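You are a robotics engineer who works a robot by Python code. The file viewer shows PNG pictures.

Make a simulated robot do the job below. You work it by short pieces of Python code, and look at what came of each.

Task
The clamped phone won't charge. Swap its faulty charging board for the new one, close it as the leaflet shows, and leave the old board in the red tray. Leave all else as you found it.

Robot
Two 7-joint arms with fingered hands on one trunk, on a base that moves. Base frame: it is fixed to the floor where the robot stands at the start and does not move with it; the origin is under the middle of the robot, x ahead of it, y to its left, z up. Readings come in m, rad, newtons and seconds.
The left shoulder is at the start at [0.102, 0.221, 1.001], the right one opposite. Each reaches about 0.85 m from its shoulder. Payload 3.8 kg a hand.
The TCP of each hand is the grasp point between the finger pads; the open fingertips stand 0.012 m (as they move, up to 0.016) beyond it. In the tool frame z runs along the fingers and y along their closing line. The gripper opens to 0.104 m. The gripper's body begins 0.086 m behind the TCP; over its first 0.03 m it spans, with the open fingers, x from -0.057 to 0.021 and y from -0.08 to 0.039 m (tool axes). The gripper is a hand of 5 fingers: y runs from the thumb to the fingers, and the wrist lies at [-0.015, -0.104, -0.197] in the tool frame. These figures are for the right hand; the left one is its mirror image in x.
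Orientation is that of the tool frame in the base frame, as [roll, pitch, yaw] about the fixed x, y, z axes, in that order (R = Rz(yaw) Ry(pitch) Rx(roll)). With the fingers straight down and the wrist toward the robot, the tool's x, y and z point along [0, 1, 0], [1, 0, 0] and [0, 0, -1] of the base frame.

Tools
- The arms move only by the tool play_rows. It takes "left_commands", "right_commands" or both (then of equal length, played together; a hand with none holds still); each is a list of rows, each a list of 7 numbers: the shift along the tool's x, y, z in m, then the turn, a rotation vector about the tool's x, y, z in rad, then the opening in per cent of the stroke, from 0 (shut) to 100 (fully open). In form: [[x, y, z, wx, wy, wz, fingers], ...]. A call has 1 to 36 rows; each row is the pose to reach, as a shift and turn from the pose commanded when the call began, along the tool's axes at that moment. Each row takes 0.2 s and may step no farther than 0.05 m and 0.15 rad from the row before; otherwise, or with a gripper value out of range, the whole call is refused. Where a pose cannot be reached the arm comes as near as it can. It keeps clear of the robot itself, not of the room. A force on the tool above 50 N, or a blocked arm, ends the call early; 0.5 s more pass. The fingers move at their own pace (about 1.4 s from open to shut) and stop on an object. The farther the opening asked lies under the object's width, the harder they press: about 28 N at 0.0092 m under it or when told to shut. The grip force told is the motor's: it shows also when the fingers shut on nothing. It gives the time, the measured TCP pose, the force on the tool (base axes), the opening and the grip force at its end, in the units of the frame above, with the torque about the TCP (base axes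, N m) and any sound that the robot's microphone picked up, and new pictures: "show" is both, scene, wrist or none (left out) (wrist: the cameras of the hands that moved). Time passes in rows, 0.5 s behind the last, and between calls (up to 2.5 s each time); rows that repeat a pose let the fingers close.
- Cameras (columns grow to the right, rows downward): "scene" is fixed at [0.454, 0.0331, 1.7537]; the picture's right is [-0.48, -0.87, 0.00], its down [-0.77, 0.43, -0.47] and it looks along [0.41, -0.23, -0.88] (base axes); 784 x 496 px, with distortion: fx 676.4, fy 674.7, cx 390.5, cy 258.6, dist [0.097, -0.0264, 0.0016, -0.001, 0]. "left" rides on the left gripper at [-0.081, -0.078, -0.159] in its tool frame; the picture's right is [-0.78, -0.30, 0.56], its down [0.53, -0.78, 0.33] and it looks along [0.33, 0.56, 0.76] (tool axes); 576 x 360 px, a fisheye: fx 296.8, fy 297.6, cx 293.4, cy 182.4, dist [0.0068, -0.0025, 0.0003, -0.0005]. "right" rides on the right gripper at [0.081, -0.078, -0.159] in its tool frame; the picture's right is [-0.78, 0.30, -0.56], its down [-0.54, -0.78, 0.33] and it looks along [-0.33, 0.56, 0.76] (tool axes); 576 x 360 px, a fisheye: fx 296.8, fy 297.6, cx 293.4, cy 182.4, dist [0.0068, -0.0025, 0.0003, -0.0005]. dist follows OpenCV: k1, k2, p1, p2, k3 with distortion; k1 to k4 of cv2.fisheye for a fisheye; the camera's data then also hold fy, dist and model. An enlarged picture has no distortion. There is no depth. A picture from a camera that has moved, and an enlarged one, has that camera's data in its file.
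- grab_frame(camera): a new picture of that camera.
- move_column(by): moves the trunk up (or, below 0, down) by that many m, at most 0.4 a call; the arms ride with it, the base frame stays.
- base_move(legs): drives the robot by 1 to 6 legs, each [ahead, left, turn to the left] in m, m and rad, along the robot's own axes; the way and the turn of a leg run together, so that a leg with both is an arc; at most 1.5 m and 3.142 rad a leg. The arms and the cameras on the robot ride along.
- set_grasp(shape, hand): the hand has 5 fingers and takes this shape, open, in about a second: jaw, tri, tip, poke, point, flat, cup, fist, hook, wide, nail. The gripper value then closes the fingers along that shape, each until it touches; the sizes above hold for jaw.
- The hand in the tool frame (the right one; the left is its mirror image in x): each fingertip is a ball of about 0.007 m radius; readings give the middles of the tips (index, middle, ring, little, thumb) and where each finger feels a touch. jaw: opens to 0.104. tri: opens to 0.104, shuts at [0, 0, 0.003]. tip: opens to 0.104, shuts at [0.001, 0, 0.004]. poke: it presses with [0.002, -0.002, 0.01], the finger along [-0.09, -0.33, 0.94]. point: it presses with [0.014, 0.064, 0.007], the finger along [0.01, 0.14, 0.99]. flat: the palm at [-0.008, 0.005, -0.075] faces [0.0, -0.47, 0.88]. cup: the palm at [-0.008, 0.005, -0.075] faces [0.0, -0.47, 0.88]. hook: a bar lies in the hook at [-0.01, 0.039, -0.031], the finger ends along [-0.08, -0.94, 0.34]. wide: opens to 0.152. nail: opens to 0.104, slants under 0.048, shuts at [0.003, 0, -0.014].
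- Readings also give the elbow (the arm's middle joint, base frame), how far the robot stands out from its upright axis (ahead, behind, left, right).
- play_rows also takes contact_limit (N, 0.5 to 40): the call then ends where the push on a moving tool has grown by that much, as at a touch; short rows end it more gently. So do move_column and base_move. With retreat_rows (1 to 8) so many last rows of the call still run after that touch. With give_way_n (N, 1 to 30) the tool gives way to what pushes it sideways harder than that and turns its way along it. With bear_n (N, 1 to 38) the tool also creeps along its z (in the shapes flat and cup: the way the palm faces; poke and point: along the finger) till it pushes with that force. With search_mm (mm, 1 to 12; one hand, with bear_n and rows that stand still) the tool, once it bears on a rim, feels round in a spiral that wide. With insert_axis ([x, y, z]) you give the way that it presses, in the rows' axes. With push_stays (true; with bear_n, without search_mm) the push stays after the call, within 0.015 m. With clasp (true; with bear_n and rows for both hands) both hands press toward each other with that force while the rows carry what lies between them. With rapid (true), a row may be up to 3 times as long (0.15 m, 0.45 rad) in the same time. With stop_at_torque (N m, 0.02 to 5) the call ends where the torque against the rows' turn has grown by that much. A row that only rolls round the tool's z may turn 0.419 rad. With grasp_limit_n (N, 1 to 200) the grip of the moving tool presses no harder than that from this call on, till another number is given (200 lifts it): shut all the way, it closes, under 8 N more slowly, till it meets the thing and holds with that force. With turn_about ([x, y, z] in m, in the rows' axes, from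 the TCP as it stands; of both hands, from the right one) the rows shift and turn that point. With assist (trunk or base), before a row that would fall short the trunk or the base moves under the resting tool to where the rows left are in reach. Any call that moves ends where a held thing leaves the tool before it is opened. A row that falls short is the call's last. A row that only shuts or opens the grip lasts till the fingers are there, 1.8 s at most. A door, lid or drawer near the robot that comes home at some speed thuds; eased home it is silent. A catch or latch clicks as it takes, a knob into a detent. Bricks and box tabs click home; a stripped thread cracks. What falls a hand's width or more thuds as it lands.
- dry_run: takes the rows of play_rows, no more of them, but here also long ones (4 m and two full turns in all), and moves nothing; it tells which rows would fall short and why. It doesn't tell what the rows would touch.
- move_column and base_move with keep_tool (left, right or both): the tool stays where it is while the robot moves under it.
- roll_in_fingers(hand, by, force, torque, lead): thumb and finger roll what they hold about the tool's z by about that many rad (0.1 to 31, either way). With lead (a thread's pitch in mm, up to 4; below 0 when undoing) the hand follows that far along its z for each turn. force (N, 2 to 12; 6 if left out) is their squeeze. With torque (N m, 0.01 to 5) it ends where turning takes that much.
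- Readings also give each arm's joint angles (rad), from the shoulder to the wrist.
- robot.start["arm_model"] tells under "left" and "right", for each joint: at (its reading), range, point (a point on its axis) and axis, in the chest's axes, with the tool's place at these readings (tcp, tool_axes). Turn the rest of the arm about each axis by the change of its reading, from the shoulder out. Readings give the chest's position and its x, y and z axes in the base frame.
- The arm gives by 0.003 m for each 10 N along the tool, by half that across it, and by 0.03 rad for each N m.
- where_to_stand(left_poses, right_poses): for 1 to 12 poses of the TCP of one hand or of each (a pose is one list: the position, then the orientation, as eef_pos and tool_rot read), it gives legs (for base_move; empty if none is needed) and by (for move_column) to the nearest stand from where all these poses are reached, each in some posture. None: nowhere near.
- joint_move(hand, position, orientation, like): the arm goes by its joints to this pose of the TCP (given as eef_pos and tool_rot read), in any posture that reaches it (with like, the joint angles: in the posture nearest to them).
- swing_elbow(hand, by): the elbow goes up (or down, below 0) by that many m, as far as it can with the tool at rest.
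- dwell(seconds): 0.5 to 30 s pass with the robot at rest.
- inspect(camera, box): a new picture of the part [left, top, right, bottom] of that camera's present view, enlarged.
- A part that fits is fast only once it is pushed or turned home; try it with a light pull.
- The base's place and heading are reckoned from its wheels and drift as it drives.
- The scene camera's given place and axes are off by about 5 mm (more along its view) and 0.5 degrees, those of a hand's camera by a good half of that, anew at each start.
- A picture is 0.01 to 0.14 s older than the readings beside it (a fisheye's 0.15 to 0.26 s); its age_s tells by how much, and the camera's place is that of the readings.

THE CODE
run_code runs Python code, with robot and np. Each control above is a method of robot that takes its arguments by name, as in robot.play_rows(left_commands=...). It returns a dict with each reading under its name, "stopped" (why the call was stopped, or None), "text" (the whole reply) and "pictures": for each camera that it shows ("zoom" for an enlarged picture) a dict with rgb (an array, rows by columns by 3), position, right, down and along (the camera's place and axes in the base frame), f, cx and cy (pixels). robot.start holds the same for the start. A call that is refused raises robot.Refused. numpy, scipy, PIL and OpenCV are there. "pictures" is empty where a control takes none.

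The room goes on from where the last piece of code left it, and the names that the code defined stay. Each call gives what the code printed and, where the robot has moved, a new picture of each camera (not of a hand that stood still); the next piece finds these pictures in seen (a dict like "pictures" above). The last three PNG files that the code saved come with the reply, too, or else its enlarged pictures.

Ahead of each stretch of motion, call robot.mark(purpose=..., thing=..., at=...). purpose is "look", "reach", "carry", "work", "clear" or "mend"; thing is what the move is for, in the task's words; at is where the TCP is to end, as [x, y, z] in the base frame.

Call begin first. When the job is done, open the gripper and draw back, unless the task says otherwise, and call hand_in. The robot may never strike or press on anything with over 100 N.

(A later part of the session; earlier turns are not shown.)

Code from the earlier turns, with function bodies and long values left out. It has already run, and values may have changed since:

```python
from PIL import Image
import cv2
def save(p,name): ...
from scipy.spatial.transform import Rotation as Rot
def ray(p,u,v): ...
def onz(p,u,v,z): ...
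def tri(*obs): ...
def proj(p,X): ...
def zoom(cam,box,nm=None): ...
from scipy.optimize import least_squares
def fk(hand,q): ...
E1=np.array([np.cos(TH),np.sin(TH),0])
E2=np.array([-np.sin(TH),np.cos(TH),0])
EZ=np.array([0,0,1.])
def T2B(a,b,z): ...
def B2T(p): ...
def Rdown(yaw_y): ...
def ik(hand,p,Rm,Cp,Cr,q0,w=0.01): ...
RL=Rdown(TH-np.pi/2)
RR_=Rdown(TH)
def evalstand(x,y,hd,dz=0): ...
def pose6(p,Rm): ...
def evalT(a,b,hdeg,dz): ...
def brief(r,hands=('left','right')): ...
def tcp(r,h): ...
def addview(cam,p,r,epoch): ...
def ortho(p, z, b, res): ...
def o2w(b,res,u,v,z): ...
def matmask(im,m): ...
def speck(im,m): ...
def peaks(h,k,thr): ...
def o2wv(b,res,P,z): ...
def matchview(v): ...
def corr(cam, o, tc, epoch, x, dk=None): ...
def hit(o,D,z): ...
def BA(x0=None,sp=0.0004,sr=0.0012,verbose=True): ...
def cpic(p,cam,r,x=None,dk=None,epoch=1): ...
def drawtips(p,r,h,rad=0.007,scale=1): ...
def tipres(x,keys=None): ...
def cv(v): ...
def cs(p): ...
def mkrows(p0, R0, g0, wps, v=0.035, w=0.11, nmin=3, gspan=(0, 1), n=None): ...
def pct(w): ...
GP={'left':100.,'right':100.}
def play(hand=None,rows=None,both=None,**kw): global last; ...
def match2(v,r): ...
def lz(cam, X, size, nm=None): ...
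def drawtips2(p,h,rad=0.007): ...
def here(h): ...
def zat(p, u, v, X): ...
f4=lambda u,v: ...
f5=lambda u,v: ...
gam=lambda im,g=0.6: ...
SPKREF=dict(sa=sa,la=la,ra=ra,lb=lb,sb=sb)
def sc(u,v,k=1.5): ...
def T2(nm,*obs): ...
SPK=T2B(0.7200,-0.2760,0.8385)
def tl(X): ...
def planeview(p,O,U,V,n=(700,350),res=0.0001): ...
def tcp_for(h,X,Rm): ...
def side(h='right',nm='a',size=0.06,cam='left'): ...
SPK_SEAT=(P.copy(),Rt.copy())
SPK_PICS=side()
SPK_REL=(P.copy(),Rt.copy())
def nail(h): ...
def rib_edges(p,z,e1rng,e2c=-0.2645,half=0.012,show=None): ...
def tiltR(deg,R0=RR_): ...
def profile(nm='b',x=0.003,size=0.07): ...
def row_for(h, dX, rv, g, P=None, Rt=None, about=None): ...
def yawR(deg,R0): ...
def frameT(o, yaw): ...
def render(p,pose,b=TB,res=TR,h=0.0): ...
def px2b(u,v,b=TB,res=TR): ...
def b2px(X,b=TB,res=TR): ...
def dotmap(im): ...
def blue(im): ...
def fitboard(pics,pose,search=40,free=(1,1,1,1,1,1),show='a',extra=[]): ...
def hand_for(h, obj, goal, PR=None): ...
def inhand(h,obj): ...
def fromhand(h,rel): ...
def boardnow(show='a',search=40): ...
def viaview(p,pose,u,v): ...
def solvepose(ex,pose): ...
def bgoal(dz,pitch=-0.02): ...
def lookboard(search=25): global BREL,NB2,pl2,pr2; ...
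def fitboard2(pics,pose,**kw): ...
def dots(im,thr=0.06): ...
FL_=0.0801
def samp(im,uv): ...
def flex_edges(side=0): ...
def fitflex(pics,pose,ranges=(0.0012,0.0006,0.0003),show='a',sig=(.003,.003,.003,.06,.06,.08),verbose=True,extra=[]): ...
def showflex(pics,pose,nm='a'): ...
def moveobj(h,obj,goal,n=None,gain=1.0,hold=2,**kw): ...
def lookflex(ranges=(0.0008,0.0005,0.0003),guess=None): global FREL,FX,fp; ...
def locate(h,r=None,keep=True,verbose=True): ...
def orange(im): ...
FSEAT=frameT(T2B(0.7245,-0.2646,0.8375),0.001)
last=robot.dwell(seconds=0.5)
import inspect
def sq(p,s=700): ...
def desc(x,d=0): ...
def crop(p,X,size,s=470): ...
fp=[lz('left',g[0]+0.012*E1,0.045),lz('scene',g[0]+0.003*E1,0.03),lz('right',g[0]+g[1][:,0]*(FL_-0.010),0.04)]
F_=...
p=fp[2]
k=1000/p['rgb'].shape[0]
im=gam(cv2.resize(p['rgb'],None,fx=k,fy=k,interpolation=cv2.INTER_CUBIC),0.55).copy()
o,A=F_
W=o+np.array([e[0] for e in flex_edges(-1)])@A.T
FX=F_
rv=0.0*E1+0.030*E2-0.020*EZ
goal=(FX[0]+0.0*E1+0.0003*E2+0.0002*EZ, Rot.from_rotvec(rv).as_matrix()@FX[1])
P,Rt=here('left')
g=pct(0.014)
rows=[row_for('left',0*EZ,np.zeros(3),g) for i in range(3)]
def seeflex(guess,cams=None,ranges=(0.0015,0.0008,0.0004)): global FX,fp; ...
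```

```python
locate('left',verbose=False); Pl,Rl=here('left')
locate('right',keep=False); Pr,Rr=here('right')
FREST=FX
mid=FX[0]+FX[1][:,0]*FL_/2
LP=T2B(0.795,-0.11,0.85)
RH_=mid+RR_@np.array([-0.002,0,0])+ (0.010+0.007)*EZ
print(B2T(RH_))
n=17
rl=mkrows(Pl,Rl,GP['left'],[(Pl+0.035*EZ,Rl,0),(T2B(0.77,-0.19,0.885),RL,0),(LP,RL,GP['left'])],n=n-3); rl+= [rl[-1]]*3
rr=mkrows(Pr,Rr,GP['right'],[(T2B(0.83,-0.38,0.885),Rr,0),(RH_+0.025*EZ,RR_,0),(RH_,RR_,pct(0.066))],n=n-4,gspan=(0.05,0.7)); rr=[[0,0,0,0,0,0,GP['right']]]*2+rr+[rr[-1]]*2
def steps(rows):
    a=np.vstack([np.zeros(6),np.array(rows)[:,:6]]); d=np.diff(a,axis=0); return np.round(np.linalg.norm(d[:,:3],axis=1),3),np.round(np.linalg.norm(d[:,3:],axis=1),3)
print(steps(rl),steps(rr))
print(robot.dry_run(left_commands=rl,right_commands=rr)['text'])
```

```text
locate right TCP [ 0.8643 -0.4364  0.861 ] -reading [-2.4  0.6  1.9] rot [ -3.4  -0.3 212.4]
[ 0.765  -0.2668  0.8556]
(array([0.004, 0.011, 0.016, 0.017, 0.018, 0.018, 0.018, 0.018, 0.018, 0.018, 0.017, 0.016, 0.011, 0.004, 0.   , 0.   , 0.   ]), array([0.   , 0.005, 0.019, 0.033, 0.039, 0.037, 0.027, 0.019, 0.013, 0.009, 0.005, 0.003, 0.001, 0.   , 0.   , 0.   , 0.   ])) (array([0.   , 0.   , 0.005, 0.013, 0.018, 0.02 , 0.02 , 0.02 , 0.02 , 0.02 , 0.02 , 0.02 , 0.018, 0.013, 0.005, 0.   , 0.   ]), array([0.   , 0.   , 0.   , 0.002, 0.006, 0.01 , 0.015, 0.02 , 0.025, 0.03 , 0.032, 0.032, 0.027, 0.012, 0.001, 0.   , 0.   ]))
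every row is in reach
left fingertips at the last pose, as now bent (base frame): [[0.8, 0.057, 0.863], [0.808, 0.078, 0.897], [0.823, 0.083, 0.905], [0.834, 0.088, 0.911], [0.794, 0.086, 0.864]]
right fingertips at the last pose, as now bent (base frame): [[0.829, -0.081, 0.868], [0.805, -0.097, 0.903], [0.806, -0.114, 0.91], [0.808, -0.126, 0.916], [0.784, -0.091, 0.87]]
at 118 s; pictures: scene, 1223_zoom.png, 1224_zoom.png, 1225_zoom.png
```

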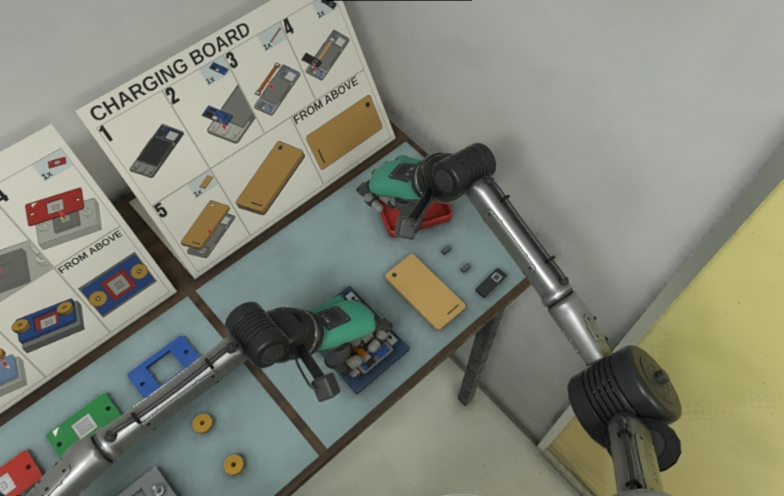

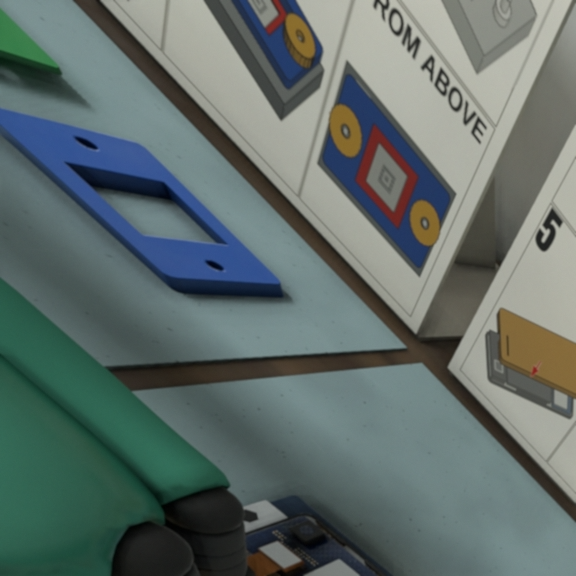

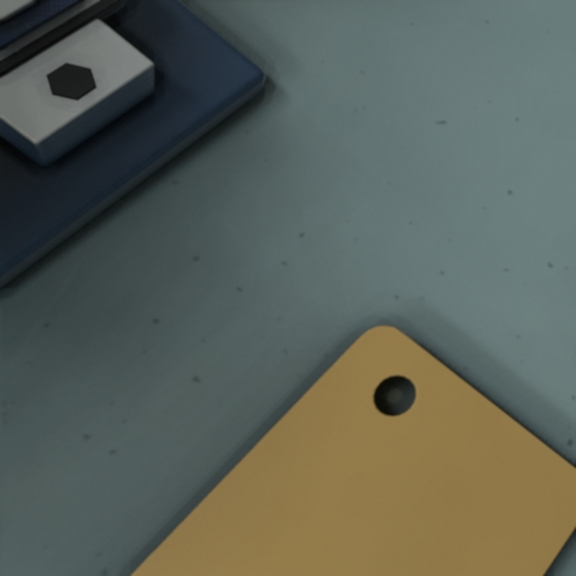

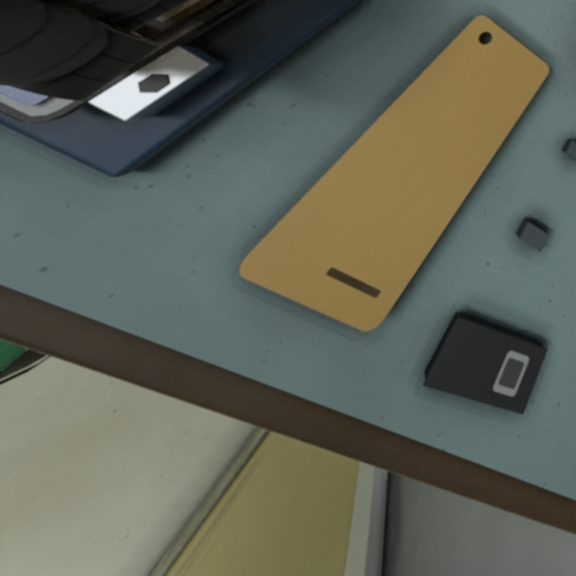

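```python
for r in rl[:4]: print(np.round(B2T(Rl@np.array(r[:3]))*1000,1))
d=B2T(Rl@np.array(rl[1][:3]))
assert abs(d[1])/d[2]<0.35
robot.mark(purpose="reach",thing="flex cable plugs",at=[float(x) for x in RH_])
play(both={'left':rl,'right':rr},show='none')
print(last['right_fingertips'])
seeflex(FREST,cams=[('left',0.0,0.04),('left',0.08,0.04),('right',0.04,0.11),('scene',0.04,0.11)])
```

```text
[0.1 0.1 4. ]
[ 1.1  2.  14.7]
[ 4.8  8.8 28.3]
[11.2 20.9 39.1]
stopped: None t 122.0
left T [ 0.7944 -0.1099  0.8485] B [0.7988, 0.0716, 0.8485] rot [3.14, -0.003, 0.227] F [0.9, -0.7, -0.2] M [0.04, 0.0, -0.01] w 0.0147 gf 0.0 elb [0.749  0.3159 1.0567]
right T [ 0.7658 -0.2674  0.8544] B [0.8063, -0.0883, 0.8544] rot [-3.137, -0.001, 1.798] F [-0.9, 0.3, 0.3] M [0.03, 0.04, -0.02] w 0.0655 gf 0.1 elb [ 0.3794 -0.4059  0.9342]
TEXT: ["left joints allow a turn about the tool's z of: [3.142, -2.793]", "right joints allow a turn about the tool's z of: [1.047, -3.491]"]
[[0.0006, 0.0402, -0.0007], [-0.0086, -0.0032, -0.0473], [-0.0252, -0.0071, -0.0543], [-0.0371, -0.008, -0.0617], [-0.0011, -0.041, -0.0014]]
locate left TCP [ 0.7947 -0.1117  0.8504] -reading [ 0.3 -1.7  1.9] rot [-1.9 -4.4  0.4]
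flex n [[79, 48], [84, 32], [138, 54], [84, 64]] near [ 0.725  -0.2644  0.8387] far [ 0.8051 -0.2649  0.8388] rot [18.9 -1.3 -5.1] sd [0.01 0.03 0.03 1.75 0.63 0.59] med 0.51
  errN [0.5  0.16 1.15] errF [ 0.5  -0.33  1.26]
at 122 s; pictures: scene, right, left, a.png
```

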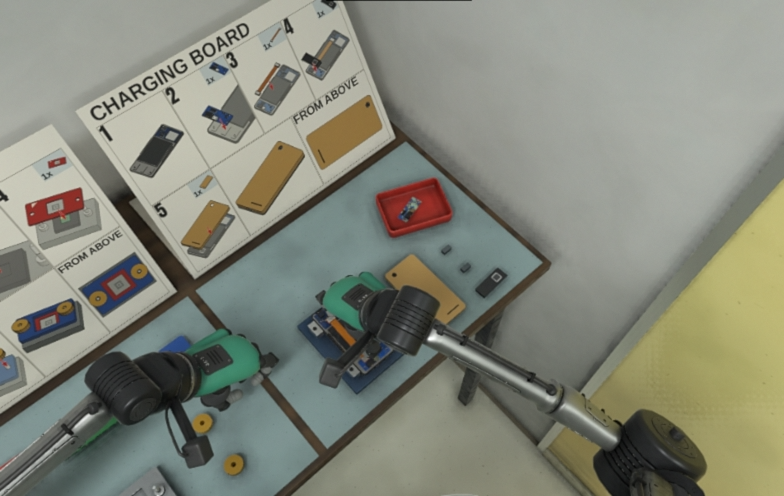

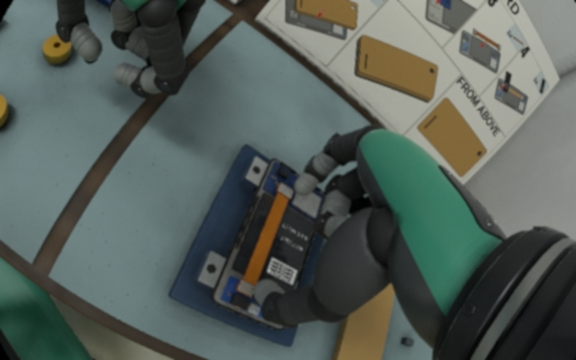

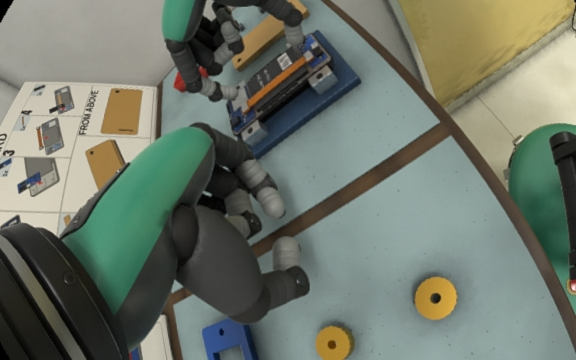

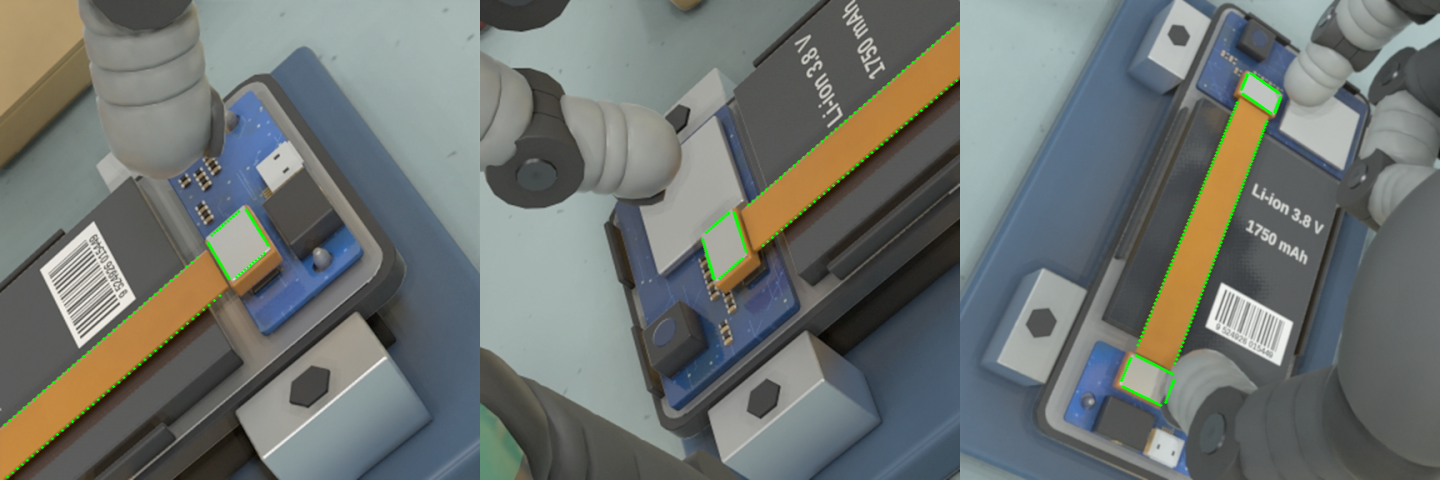

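```python
FREST=FX
Pr,Rr=locate('right'); locate('left',keep=False,verbose=False)
ft=np.array(last['right_fingertips']); Wt=Pr+ft@Rr.T
print('index',B2T(Wt[0]),'thumb',B2T(Wt[4]))
ims=[]
for W in (Wt[4],Wt[0]):
    row=[]
    for cam in ('left','right','scene'):
        p=lz(cam,W-0.005*EZ,0.04); k=470/p['rgb'].shape[0]; im=gam(cv2.resize(p['rgb'],None,fx=k,fy=k,interpolation=cv2.INTER_AREA),0.7).copy()[:470]
        u,v=proj(p,W)[0]; r=0.007/np.linalg.norm(W-p['position'])*p['f']*k
        cv2.circle(im,(int((u+.5)*k),int((v+.5)*k)),int(r),(0,255,0),1,cv2.LINE_AA)
        X=W.copy(); X[2]=0.8387; u,v=proj(p,X)[0]; cv2.circle(im,(int((u+.5)*k),int((v+.5)*k)),3,(255,0,0),-1)
        w=im.shape[1]; im=im[:,max(0,(w-470)//2):max(0,(w-470)//2)+470]
        if im.shape[1]<470: im=np.pad(im,((0,0),(0,470-im.shape[1]),(0,0)))
        row.append(im)
    ims.append(np.hstack(row))
Image.fromarray(np.vstack(ims)).save('a.png')
```

```text
locate right TCP [ 0.7642 -0.2691  0.8564] -reading [-1.5 -1.6  2. ] rot [-1.5  3.4  0.3]
index [ 0.8044 -0.2684  0.857 ] thumb [ 0.7232 -0.2702  0.8579]
at 122 s; pictures: a.png
```

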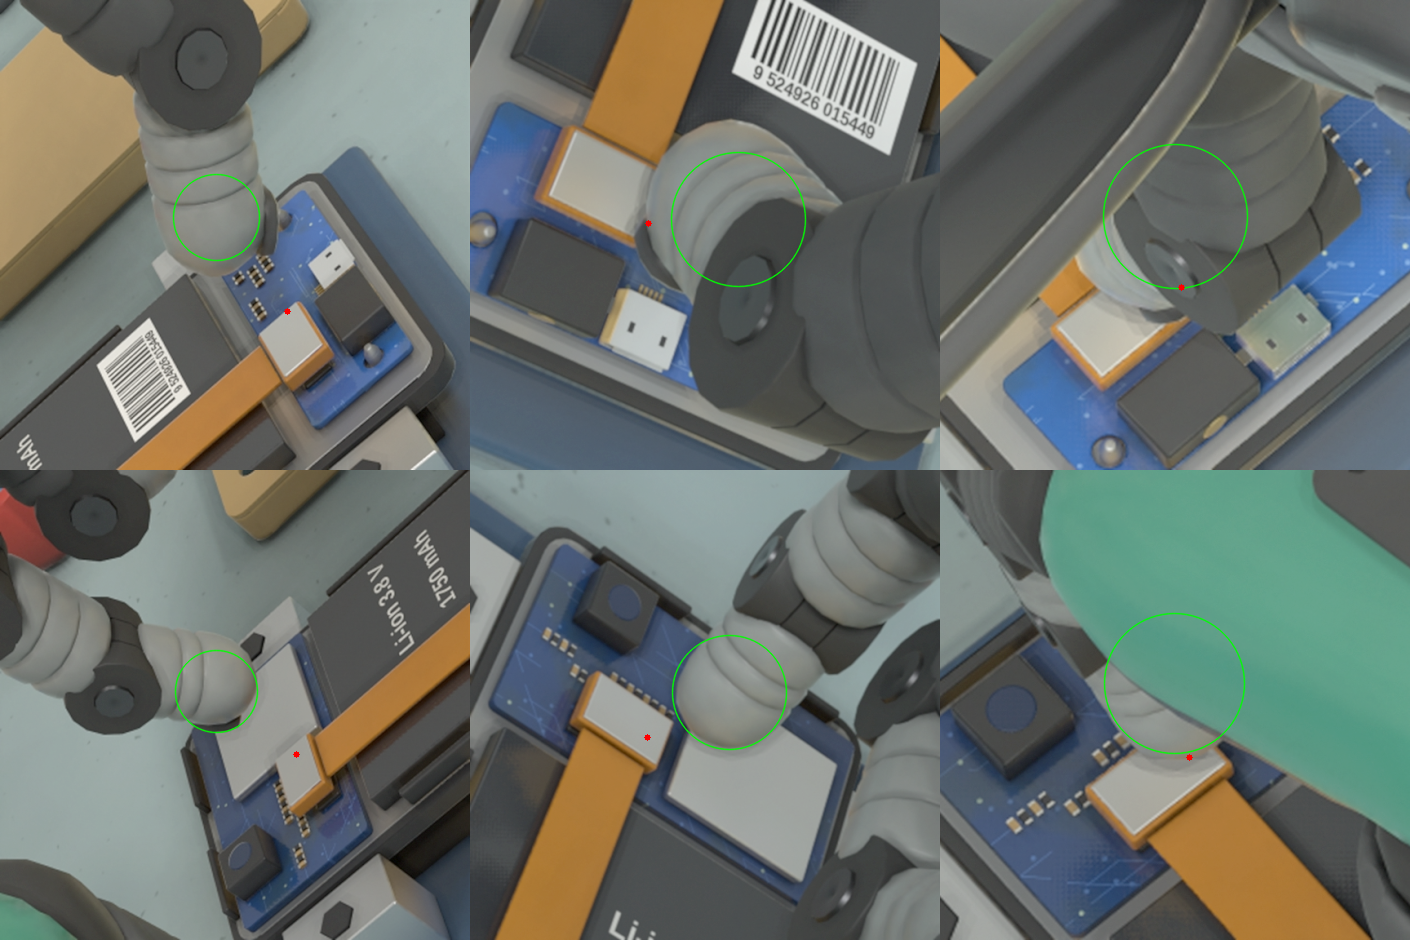

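```python
Pr,Rr=here('right')
dX=0.0005*E1+0.0047*E2-0.008*EZ; rv=-0.018*EZ
robot.mark(purpose="reach",thing="flex cable plugs",at=[float(x) for x in Pr+dX])
rows=[row_for('right',dX*t,rv*t,GP['right'],about=Pr) for t in (0.3,0.75,1,1,1)]
play('right',rows,show='none')
def tipview(nm='a',size=0.03):
    Pr,Rr=locate('right'); locate('left',keep=False,verbose=False)
    ft=np.array(last['right_fingertips']); Wt=Pr+ft@Rr.T
    print('index',B2T(Wt[0]),'thumb',B2T(Wt[4]))
    ims=[]
    for W in (Wt[4],Wt[0]):
        row=[]
        for cam in ('left','right','scene'):
            p=lz(cam,W-0.007*EZ,size*(0.6 if cam=='left' else 1)); k=470/p['rgb'].shape[0]; im=gam(cv2.resize(p['rgb'],None,fx=k,fy=k,interpolation=cv2.INTER_AREA),0.7).copy()[:470]
            u,v=proj(p,W)[0]; r=0.007/np.linalg.norm(W-p['position'])*p['f']*k
            cv2.circle(im,(int((u+.5)*k),int((v+.5)*k)),int(r),(0,255,0),1,cv2.LINE_AA)
            X=W.copy(); X[2]=0.8387; u,v=proj(p,X)[0]; cv2.circle(im,(int((u+.5)*k),int((v+.5)*k)),3,(255,0,0),-1)
            w=im.shape[1]; im=im[:,max(0,(w-470)//2):max(0,(w-470)//2)+470]
            if im.shape[1]<470: im=np.pad(im,((0,0),(0,470-im.shape[1]),(0,0)))
            row.append(im)
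        ims.append(np.hstack(row))
    Image.fromarray(np.vstack(ims)).save(nm+'.png')
tipview()
```

```text
stopped: None t 123.3
right T [ 0.7672 -0.2643  0.8475] B [0.807, -0.0849, 0.8475] rot [-3.137, -0.001, 1.781] F [1.3, -0.3, 0.4] M [-0.01, -0.01, 0.0] w 0.0655 gf 0.1 elb [ 0.3832 -0.4044  0.9308]
TEXT: ["right joints allow a turn about the tool's z of: [1.047, -3.491]"]
locate right TCP [ 0.7659 -0.265   0.8483] -reading [-1.4 -0.7  0.8] rot [ -1.2   4.3 -15.7]
index [ 0.8061 -0.265   0.8488] thumb [ 0.7249 -0.2654  0.8499]
at 123 s; pictures: scene, right, a.png
```

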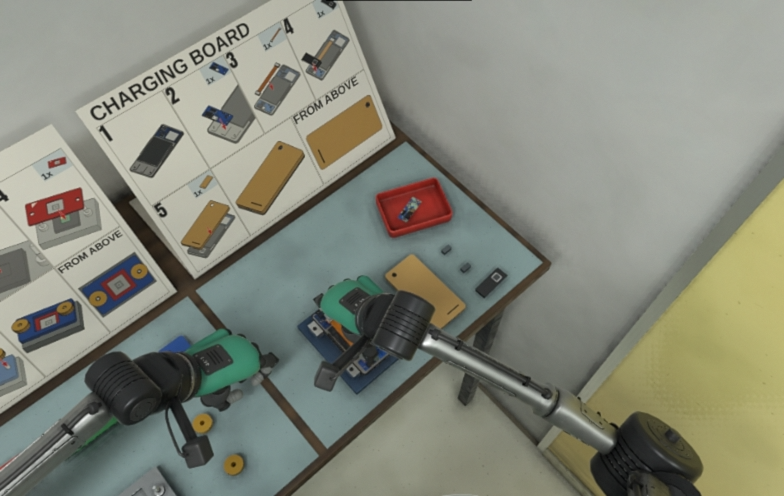

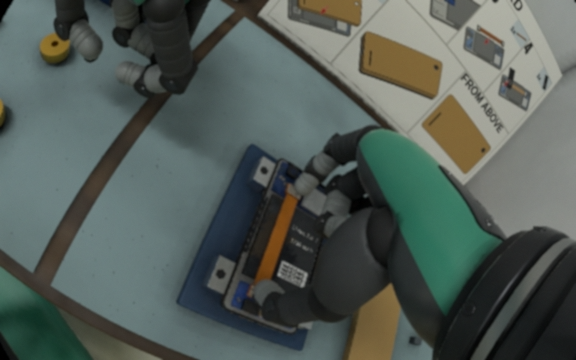

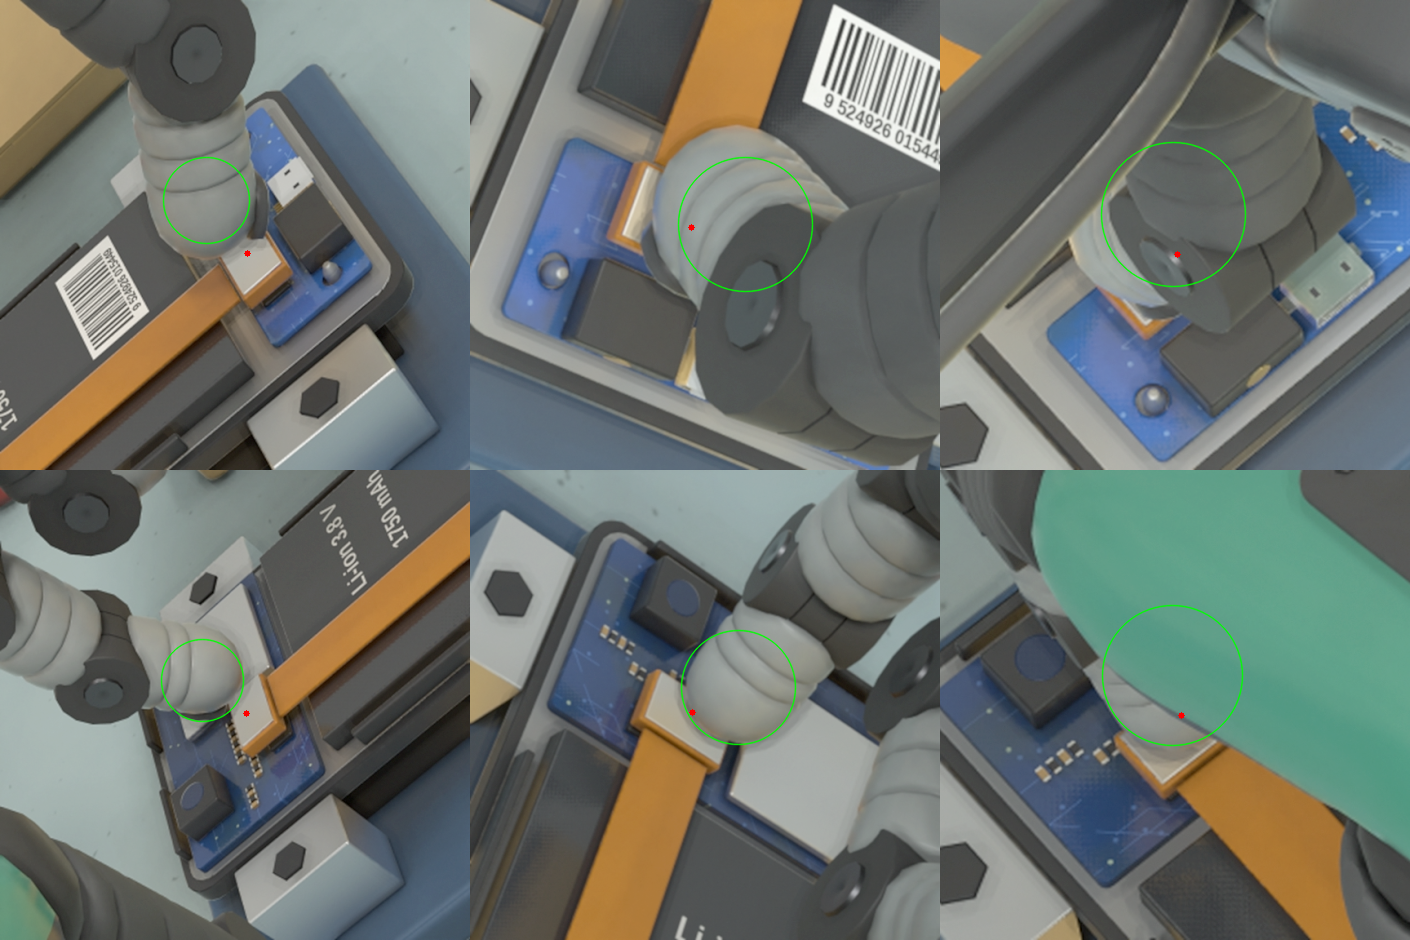

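```python
Pr,Rr=here('right')
robot.mark(purpose="work",thing="flex cable plugs",at=[float(x) for x in Pr-0.005*EZ])
dX=-0.0008*E1
rows=[row_for('right',dX,np.zeros(3),GP['right'],about=Pr)]*7
play('right',rows,bear_n=12,show='none')
print(last['text'])
seeflex(FREST,cams=[('left',0.0,0.03),('left',0.08,0.03),('right',0.04,0.11),('scene',0.04,0.11)])
```

```text
stopped: None t 124.8
right T [ 0.7661 -0.2634  0.8402] B [0.8057, -0.0843, 0.8402] rot [-3.139, -0.001, 1.781] F [-1.7, -0.8, 11.7] M [-0.06, 0.15, -0.03] w 0.0652 gf 0.0 elb [ 0.3795 -0.4015  0.9274]
TEXT: ["right joints allow a turn about the tool's z of: [1.047, -3.491]", 'heard: snap']
clock: 124.8
left_eef_pos: [0.7995, 0.0714, 0.8494]
left_tool_rot: [3.14, -0.003, 0.227]
left_wrist_force: [0.8, -0.8, -0.2]
left_mean force: [0.04, 0.1, 0.06]
left_moment: [-0.02, 0.02, 0.0]
left_grip_width: 0.0147
left_gripper_force: 0.1
left_shape: nail
left_fingertips: [[-0.0025, 0.0145, -0.0145], [0.0089, -0.0033, -0.0477], [0.0255, -0.0074, -0.0553], [0.0373, -0.0079, -0.0616], [-0.0023, -0.0152, -0.0153]]
left_joint angles: [1.148, 1.025, -1.236, 2.07, 1.316, -0.923, -0.124]
left_elbow: [0.6587, 0.4763, 1.0567]
right_eef_pos: [0.8057, -0.0843, 0.8402]
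right_tool_rot: [-3.139, -0.001, 1.781]
right_wrist_force: [-1.7, -0.8, 11.7]
right_mean force: [-1.17, -0.07, 10.11]
right_moment: [-0.06, 0.15, -0.03]
right_grip_width: 0.0652
right_gripper_force: 0.0
right_shape: nail
right_fingertips: [[0.0006, 0.0402, -0.0007], [-0.0086, -0.0032, -0.0473], [-0.0252, -0.0071, -0.0543], [-0.0371, -0.008, -0.0617], [0.0003, -0.0417, -0.0023]]
right_touch: [[0.0034, 0.0403, 0.0069], -, -, -, [-0.0051, -0.043, 0.0079]]
right_joint angles: [0.684, 0.536, -0.756, 2.025, 0.52, -1.396, 0.464]
right_elbow: [0.4601, -0.3058, 0.9274]
right joints allow a turn about the tool's z of: [1.047, -3.491]
trunk travel left (down, up): [-0.222, 0.235]
robot x, y, heading: [0.3505, 0.0854, -0.246]
stands out: [0.544, 0.389, 0.528, 0.426]
chest position: [0.3593, 0.0834, 1.148]
chest axes: [[0.9591, -0.2435, -0.1442], [0.2461, 0.9693, 0.0], [0.1398, -0.0355, 0.9895]]
heard: snap
locate left TCP [ 0.7937 -0.1114  0.8504] -reading [-1.3 -1.2  1. ] rot [-1.6 -4.7  0.6]
flex n [[73, 2], [82, 10], [131, 0], [39, 1]] near [ 0.7253 -0.2644  0.8374] far [ 0.8054 -0.2647  0.8376] rot [ 7.6 -2.6 -3.1] sd [0.06 0.04 0.05 1.82 1.04 0.9 ] med 0.33
  errN [ 0.77  0.17 -0.06] errF [ 0.76 -0.16  0.15]
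at 125 s; pictures: scene, right, a.png
```

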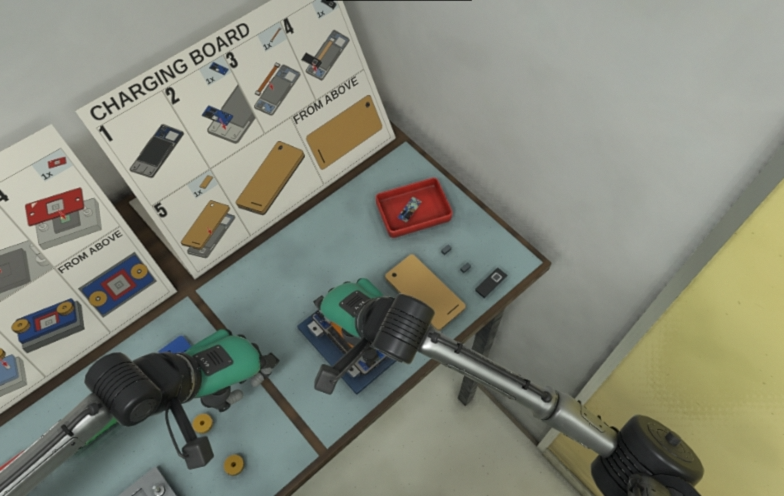

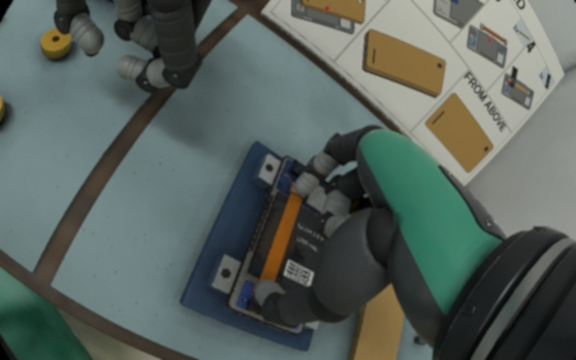

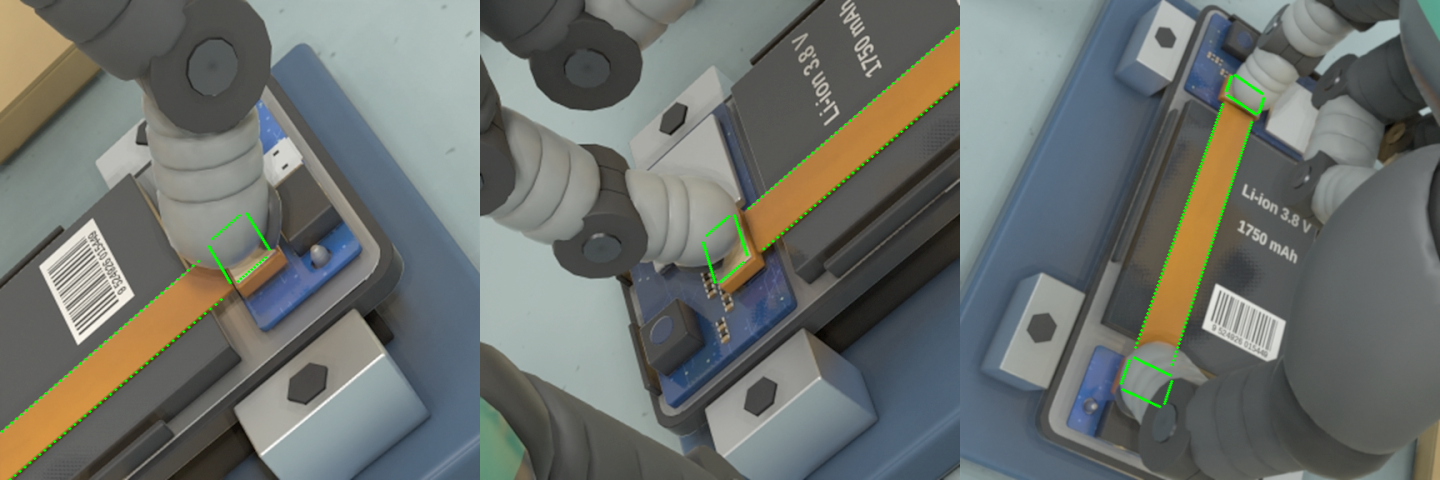

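```python
print(desc(SPKREF),desc(SPK_PICS)); print(SPK, SPK_SEAT, SPK_REL)
XS=T2B(0.72,-0.2756,0.8385); XM=T2B(0.699,-0.495,0.813)
s_=lz('scene',XM,0.05)
ims=[crop(SPKREF[k],XS,0.07) for k in ('sa','la','ra')]
ims2=[crop(s_,XM,0.07)]+[crop(p,XS,0.07) for p in (SPK_PICS if isinstance(SPK_PICS,list) else list(SPK_PICS.values()))[:2]]
while len(ims2)<3: ims2.append(ims2[0]*0)
Image.fromarray(np.vstack([np.hstack(ims),np.hstack(ims2)])).save('a.png')
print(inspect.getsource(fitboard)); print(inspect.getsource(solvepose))
```

```text
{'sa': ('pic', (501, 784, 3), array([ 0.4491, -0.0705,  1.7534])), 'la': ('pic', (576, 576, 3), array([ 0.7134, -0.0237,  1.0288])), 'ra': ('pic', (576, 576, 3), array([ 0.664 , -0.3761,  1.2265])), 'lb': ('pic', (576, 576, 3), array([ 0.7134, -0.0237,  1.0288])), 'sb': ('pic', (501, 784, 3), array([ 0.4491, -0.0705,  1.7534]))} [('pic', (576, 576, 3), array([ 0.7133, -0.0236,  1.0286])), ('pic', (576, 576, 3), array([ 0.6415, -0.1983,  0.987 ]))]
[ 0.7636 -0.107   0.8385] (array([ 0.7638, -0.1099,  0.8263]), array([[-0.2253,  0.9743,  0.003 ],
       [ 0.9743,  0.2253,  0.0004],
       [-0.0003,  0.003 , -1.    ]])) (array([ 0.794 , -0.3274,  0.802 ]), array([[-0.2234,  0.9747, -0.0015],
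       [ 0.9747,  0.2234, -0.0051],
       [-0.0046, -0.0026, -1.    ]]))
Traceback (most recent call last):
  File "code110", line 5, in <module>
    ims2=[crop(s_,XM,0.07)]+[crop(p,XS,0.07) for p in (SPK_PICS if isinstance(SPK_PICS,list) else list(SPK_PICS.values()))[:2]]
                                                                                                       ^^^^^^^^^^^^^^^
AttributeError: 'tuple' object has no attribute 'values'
at 125 s; pictures: 1324_zoom.png
```

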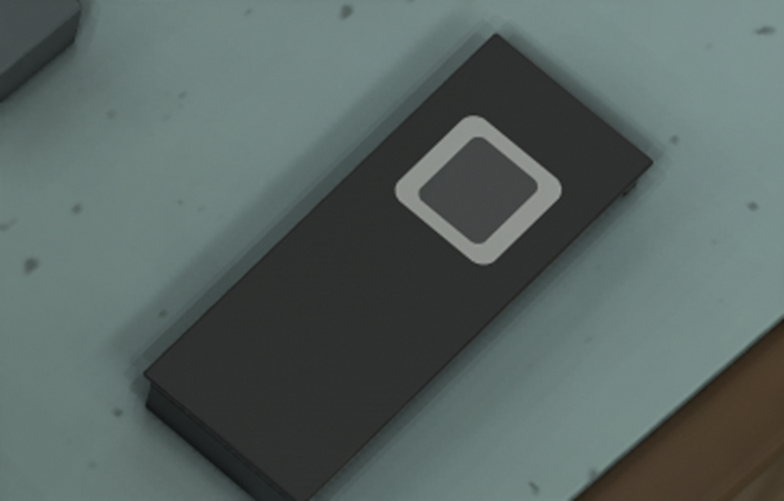

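```python
s_=lz('scene',XM,0.07)
ims2=[crop(s_,XM,0.07)]+[crop(p,XS,0.07) for p in SPK_PICS[:2]]
Image.fromarray(np.vstack([np.hstack(ims),np.hstack(ims2)])).save('a.png')
```

```text
at 125 s; pictures: a.png
```

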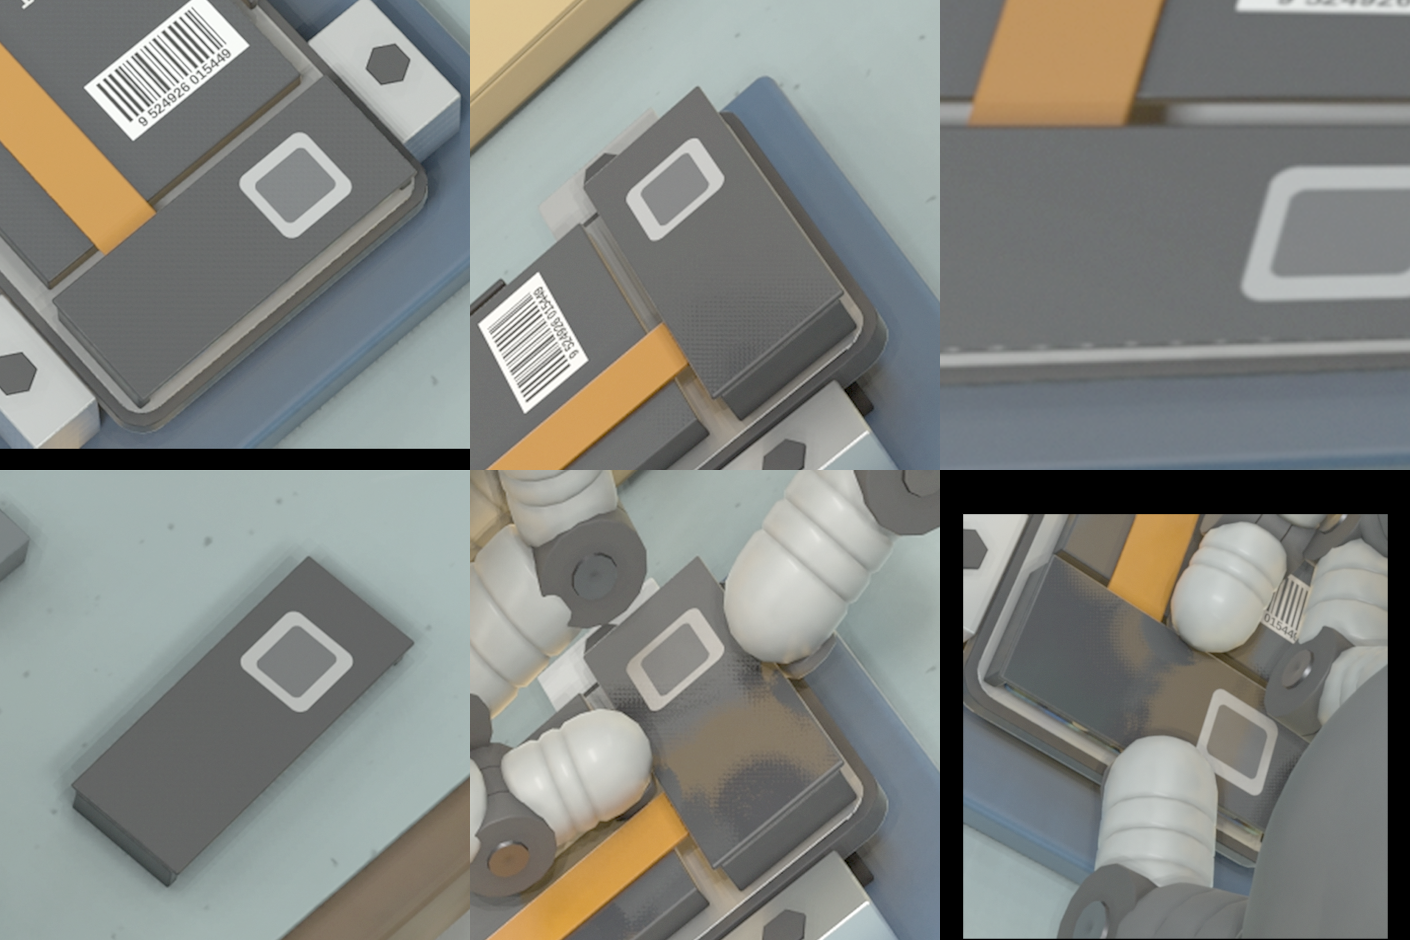

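```python
def rect_edges(ca,cb,ha,hb,z,pol,step=0.001,margin=0.001):
    # pol +1: brighter outside, -1: darker outside, 0: unknown
    E=[]
    for sg in (1,-1):
        for b_ in np.arange(-hb+margin,hb-margin+1e-9,step): E.append(([ca+sg*ha,cb+b_,z],[sg,0,0],[0,1,0],pol))
        for a_ in np.arange(-ha+margin,ha-margin+1e-9,step): E.append(([ca+a_,cb+sg*hb,z],[0,sg,0],[1,0,0],pol))
    return [tuple(np.array(x,float) for x in e[:3])+(e[3],) for e in E]
def lum(p): return cv2.GaussianBlur(np.log(p['rgb'].astype(np.float32).mean(2)+8),(0,0),0.8)
def fitedges(pics,pose,edgef,ranges=(0.001,0.0005,0.0003),sig=(.002,.002,.002,.04,.04,.04),thr=0.12,name='part',feat=lum,verbose=True):
    o0,A0=pose; o,A=pose; Om=[feat(p) for p in pics]; sig=np.array(sig)
    for rg in ranges:
        obs=[]; cnt=[]
        for p,O in zip(pics,Om):
            c=0; FE=edgef(A.T@(p['position']-o))
            for X,n_,t_,pol in FE:
                s=np.arange(-rg-0.00015,rg+0.00015,0.00003); cr=[]
                for dt in (-0.0004,0,0.0004):
                    W=o+(X+dt*t_+s[:,None]*n_)@A.T
                    if (W[0]-p['position'])@p['along']<0.02: break
                    v=samp(O,proj(p,W))
                    if np.isnan(v).any(): break
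                    d=v[10:]-v[:-10]; gsl=abs(d) if pol==0 else d*pol; j=gsl.argmax()
                    if gsl[j]<thr or j==0 or j==len(gsl)-1: break
                    sg=np.sign(d[j]); lv=(v[j]+v[j+10])/2; k=j+np.argmax(sg*v[j:j+11]>sg*lv); cr.append(s[k-1]+(lv-v[k-1])/(v[k]-v[k-1]+1e-9)*0.00003)
                if len(cr)<3 or np.ptp(cr)>0.00016: continue
                W=o+A@(X+np.mean(cr)*n_); dv=W-p['position']; obs.append((p['position'],dv/np.linalg.norm(dv),X,t_)); c+=1
            cnt.append(c)
        C=np.array([q[0] for q in obs]);Dv=np.array([q[1] for q in obs]);Xs=np.array([q[2] for q in obs]);Ts=np.array([q[3] for q in obs])
        def res(x):
            An=A0@Rot.from_rotvec(x[3:]).as_matrix(); on=o0+A0@x[:3]
            N=np.cross(Dv,Ts@An.T); N/=np.linalg.norm(N,axis=1)[:,None]
            return np.r_[((on+Xs@An.T-C)*N).sum(1)/(0.00008 if rg<0.0009 else 0.0003),x/sig]
        s_=least_squares(res,np.r_[A0.T@(o-o0),Rot.from_matrix(A0.T@A).as_rotvec()],x_scale=sig,loss='cauchy'); o=o0+A0@s_.x[:3]; A=A0@Rot.from_rotvec(s_.x[3:]).as_matrix()
    sd=np.sqrt(np.diag(np.linalg.inv(s_.jac.T@s_.jac)))
    rv=B2T(Rot.from_matrix(A@np.stack([E1,E2,EZ])).as_rotvec())
    if verbose: print(name,'n',cnt,'mid',B2T(o),'rot',np.round(rv*1000,1),'sd',np.round(sd*1000,2),'med',round(float(np.median(abs(s_.fun))),2))
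    return o,A
def showedges(pics,pose,edgef,nm='a',S=480):
    o,A=pose; ims=[]
    for p in pics:
        k=S/p['rgb'].shape[0]; im=gam(cv2.resize(p['rgb'],None,fx=k,fy=k,interpolation=cv2.INTER_AREA if k<1 else cv2.INTER_CUBIC),0.6).copy()[:S]
        W=o+np.array([e[0] for e in edgef(A.T@(p['position']-o))])@A.T; W=W[(W-p['position'])@p['along']>0.02]
        for u,v in proj(p,W):
            if 0<u<2000 and 0<v<2000: cv2.circle(im,(int(((u+.5)*k-.5)*16),int(((v+.5)*k-.5)*16)),14,(0,255,0),-1,cv2.LINE_AA,4)
        w=im.shape[1]; im=im[:,max(0,(w-S)//2):max(0,(w-S)//2)+S]
        ims.append(np.pad(im,((0,S-im.shape[0]),(0,S-im.shape[1]),(0,0))))
    Image.fromarray(np.hstack(ims)).save(nm+'.png')
im,_=ortho(s_,0.8131,(0.684,0.714,-0.528,-0.462),0.00005)
Image.fromarray(gam(im,0.6)).save('a.png')
```

```text
at 125 s; pictures: a.png
```

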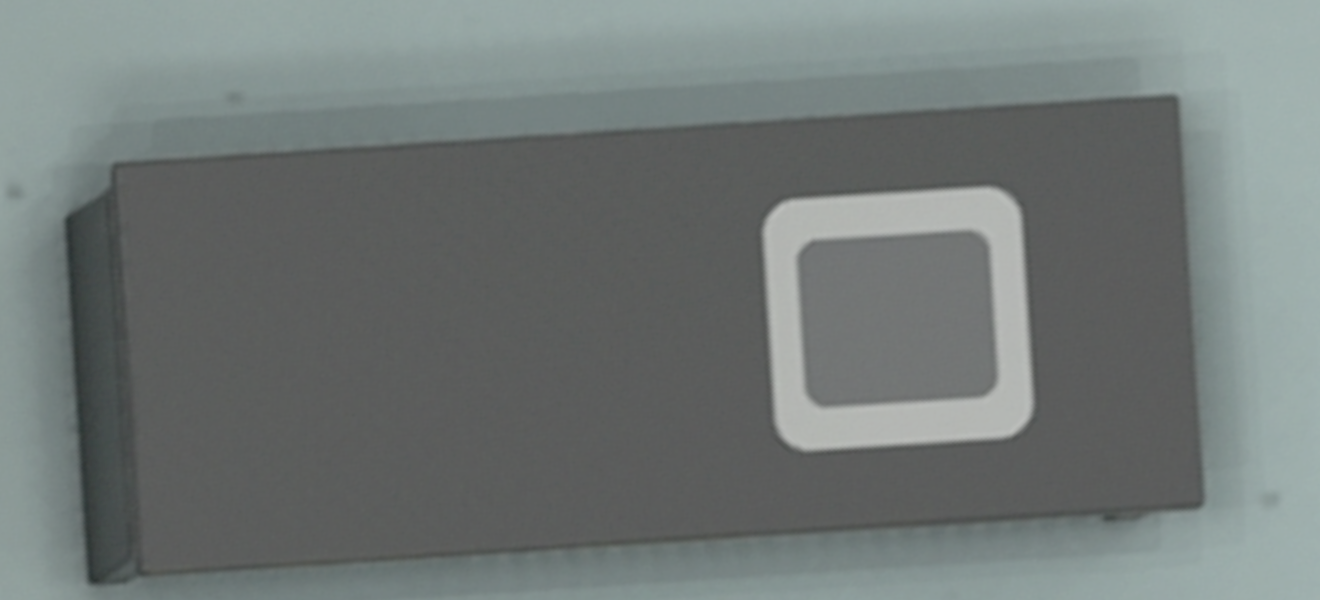

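```python
SHA,SHB=0.01015,0.02655
def spk_edges(c):
    E=rect_edges(0,-0.01193,0.00632,0.00647,0,-1,margin=0.002,step=0.0007)+rect_edges(0,-0.01193,0.0042,0.0048,0,+1,margin=0.0016,step=0.0007)
    for e in rect_edges(0,0,SHA,SHB,0,0):
        X,n_,t_,_=e
        if (c-X)@n_<0: E.append(e)      # silhouette edges only
        elif abs(n_[0])>0.5: E.append((X+np.array([0,0,-0.0009]),n_,t_,0))
    return E
SMAT=fitedges([s_],frameT(T2B(0.6973,-0.49505,0.8131),0.063),spk_edges,sig=(.002,.002,.00005,.002,.002,.04),name='mat')
pp=[SPKREF[k] for k in ('sa','la','ra')]
SSEAT=fitedges(pp+[SPKREF['sb'],SPKREF['lb']],frameT(T2B(0.72,-0.2756,0.8385),0),spk_edges,sig=(.002,.002,.002,.01,.01,.02),name='seat')
showedges(pp,SSEAT,spk_edges)
S2=fitedges(list(SPK_PICS),SSEAT,spk_edges,name='gripped')
showedges(list(SPK_PICS)+[s_],S2,spk_edges,'b')
print('old grip: speaker in tool frame',SPK_SEAT[1].T@(S2[0]-SPK_SEAT[0]))
```

```text
mat n [204] mid [ 0.6973 -0.495   0.8131] rot [  1.6 -61.   64.9] sd [0.02 0.03 0.05 1.95 8.06 0.91] med 0.62
seat n [189, 123, 141, 0, 0] mid [ 0.7199 -0.2754  0.8388] rot [  1.8 -35.4   3.6] sd [0.01 0.01 0.04 2.36 4.87 0.76] med 0.68
gripped n [143, 120] mid [ 0.7199 -0.2753  0.8389] rot [ -1.5 -20.8  14.7] sd [0.01 0.03 0.04 1.51 3.55 0.83] med 0.43
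old grip: speaker in tool frame [ 0.0036  0.0005 -0.0126]
at 125 s; pictures: a.png, b.png
```

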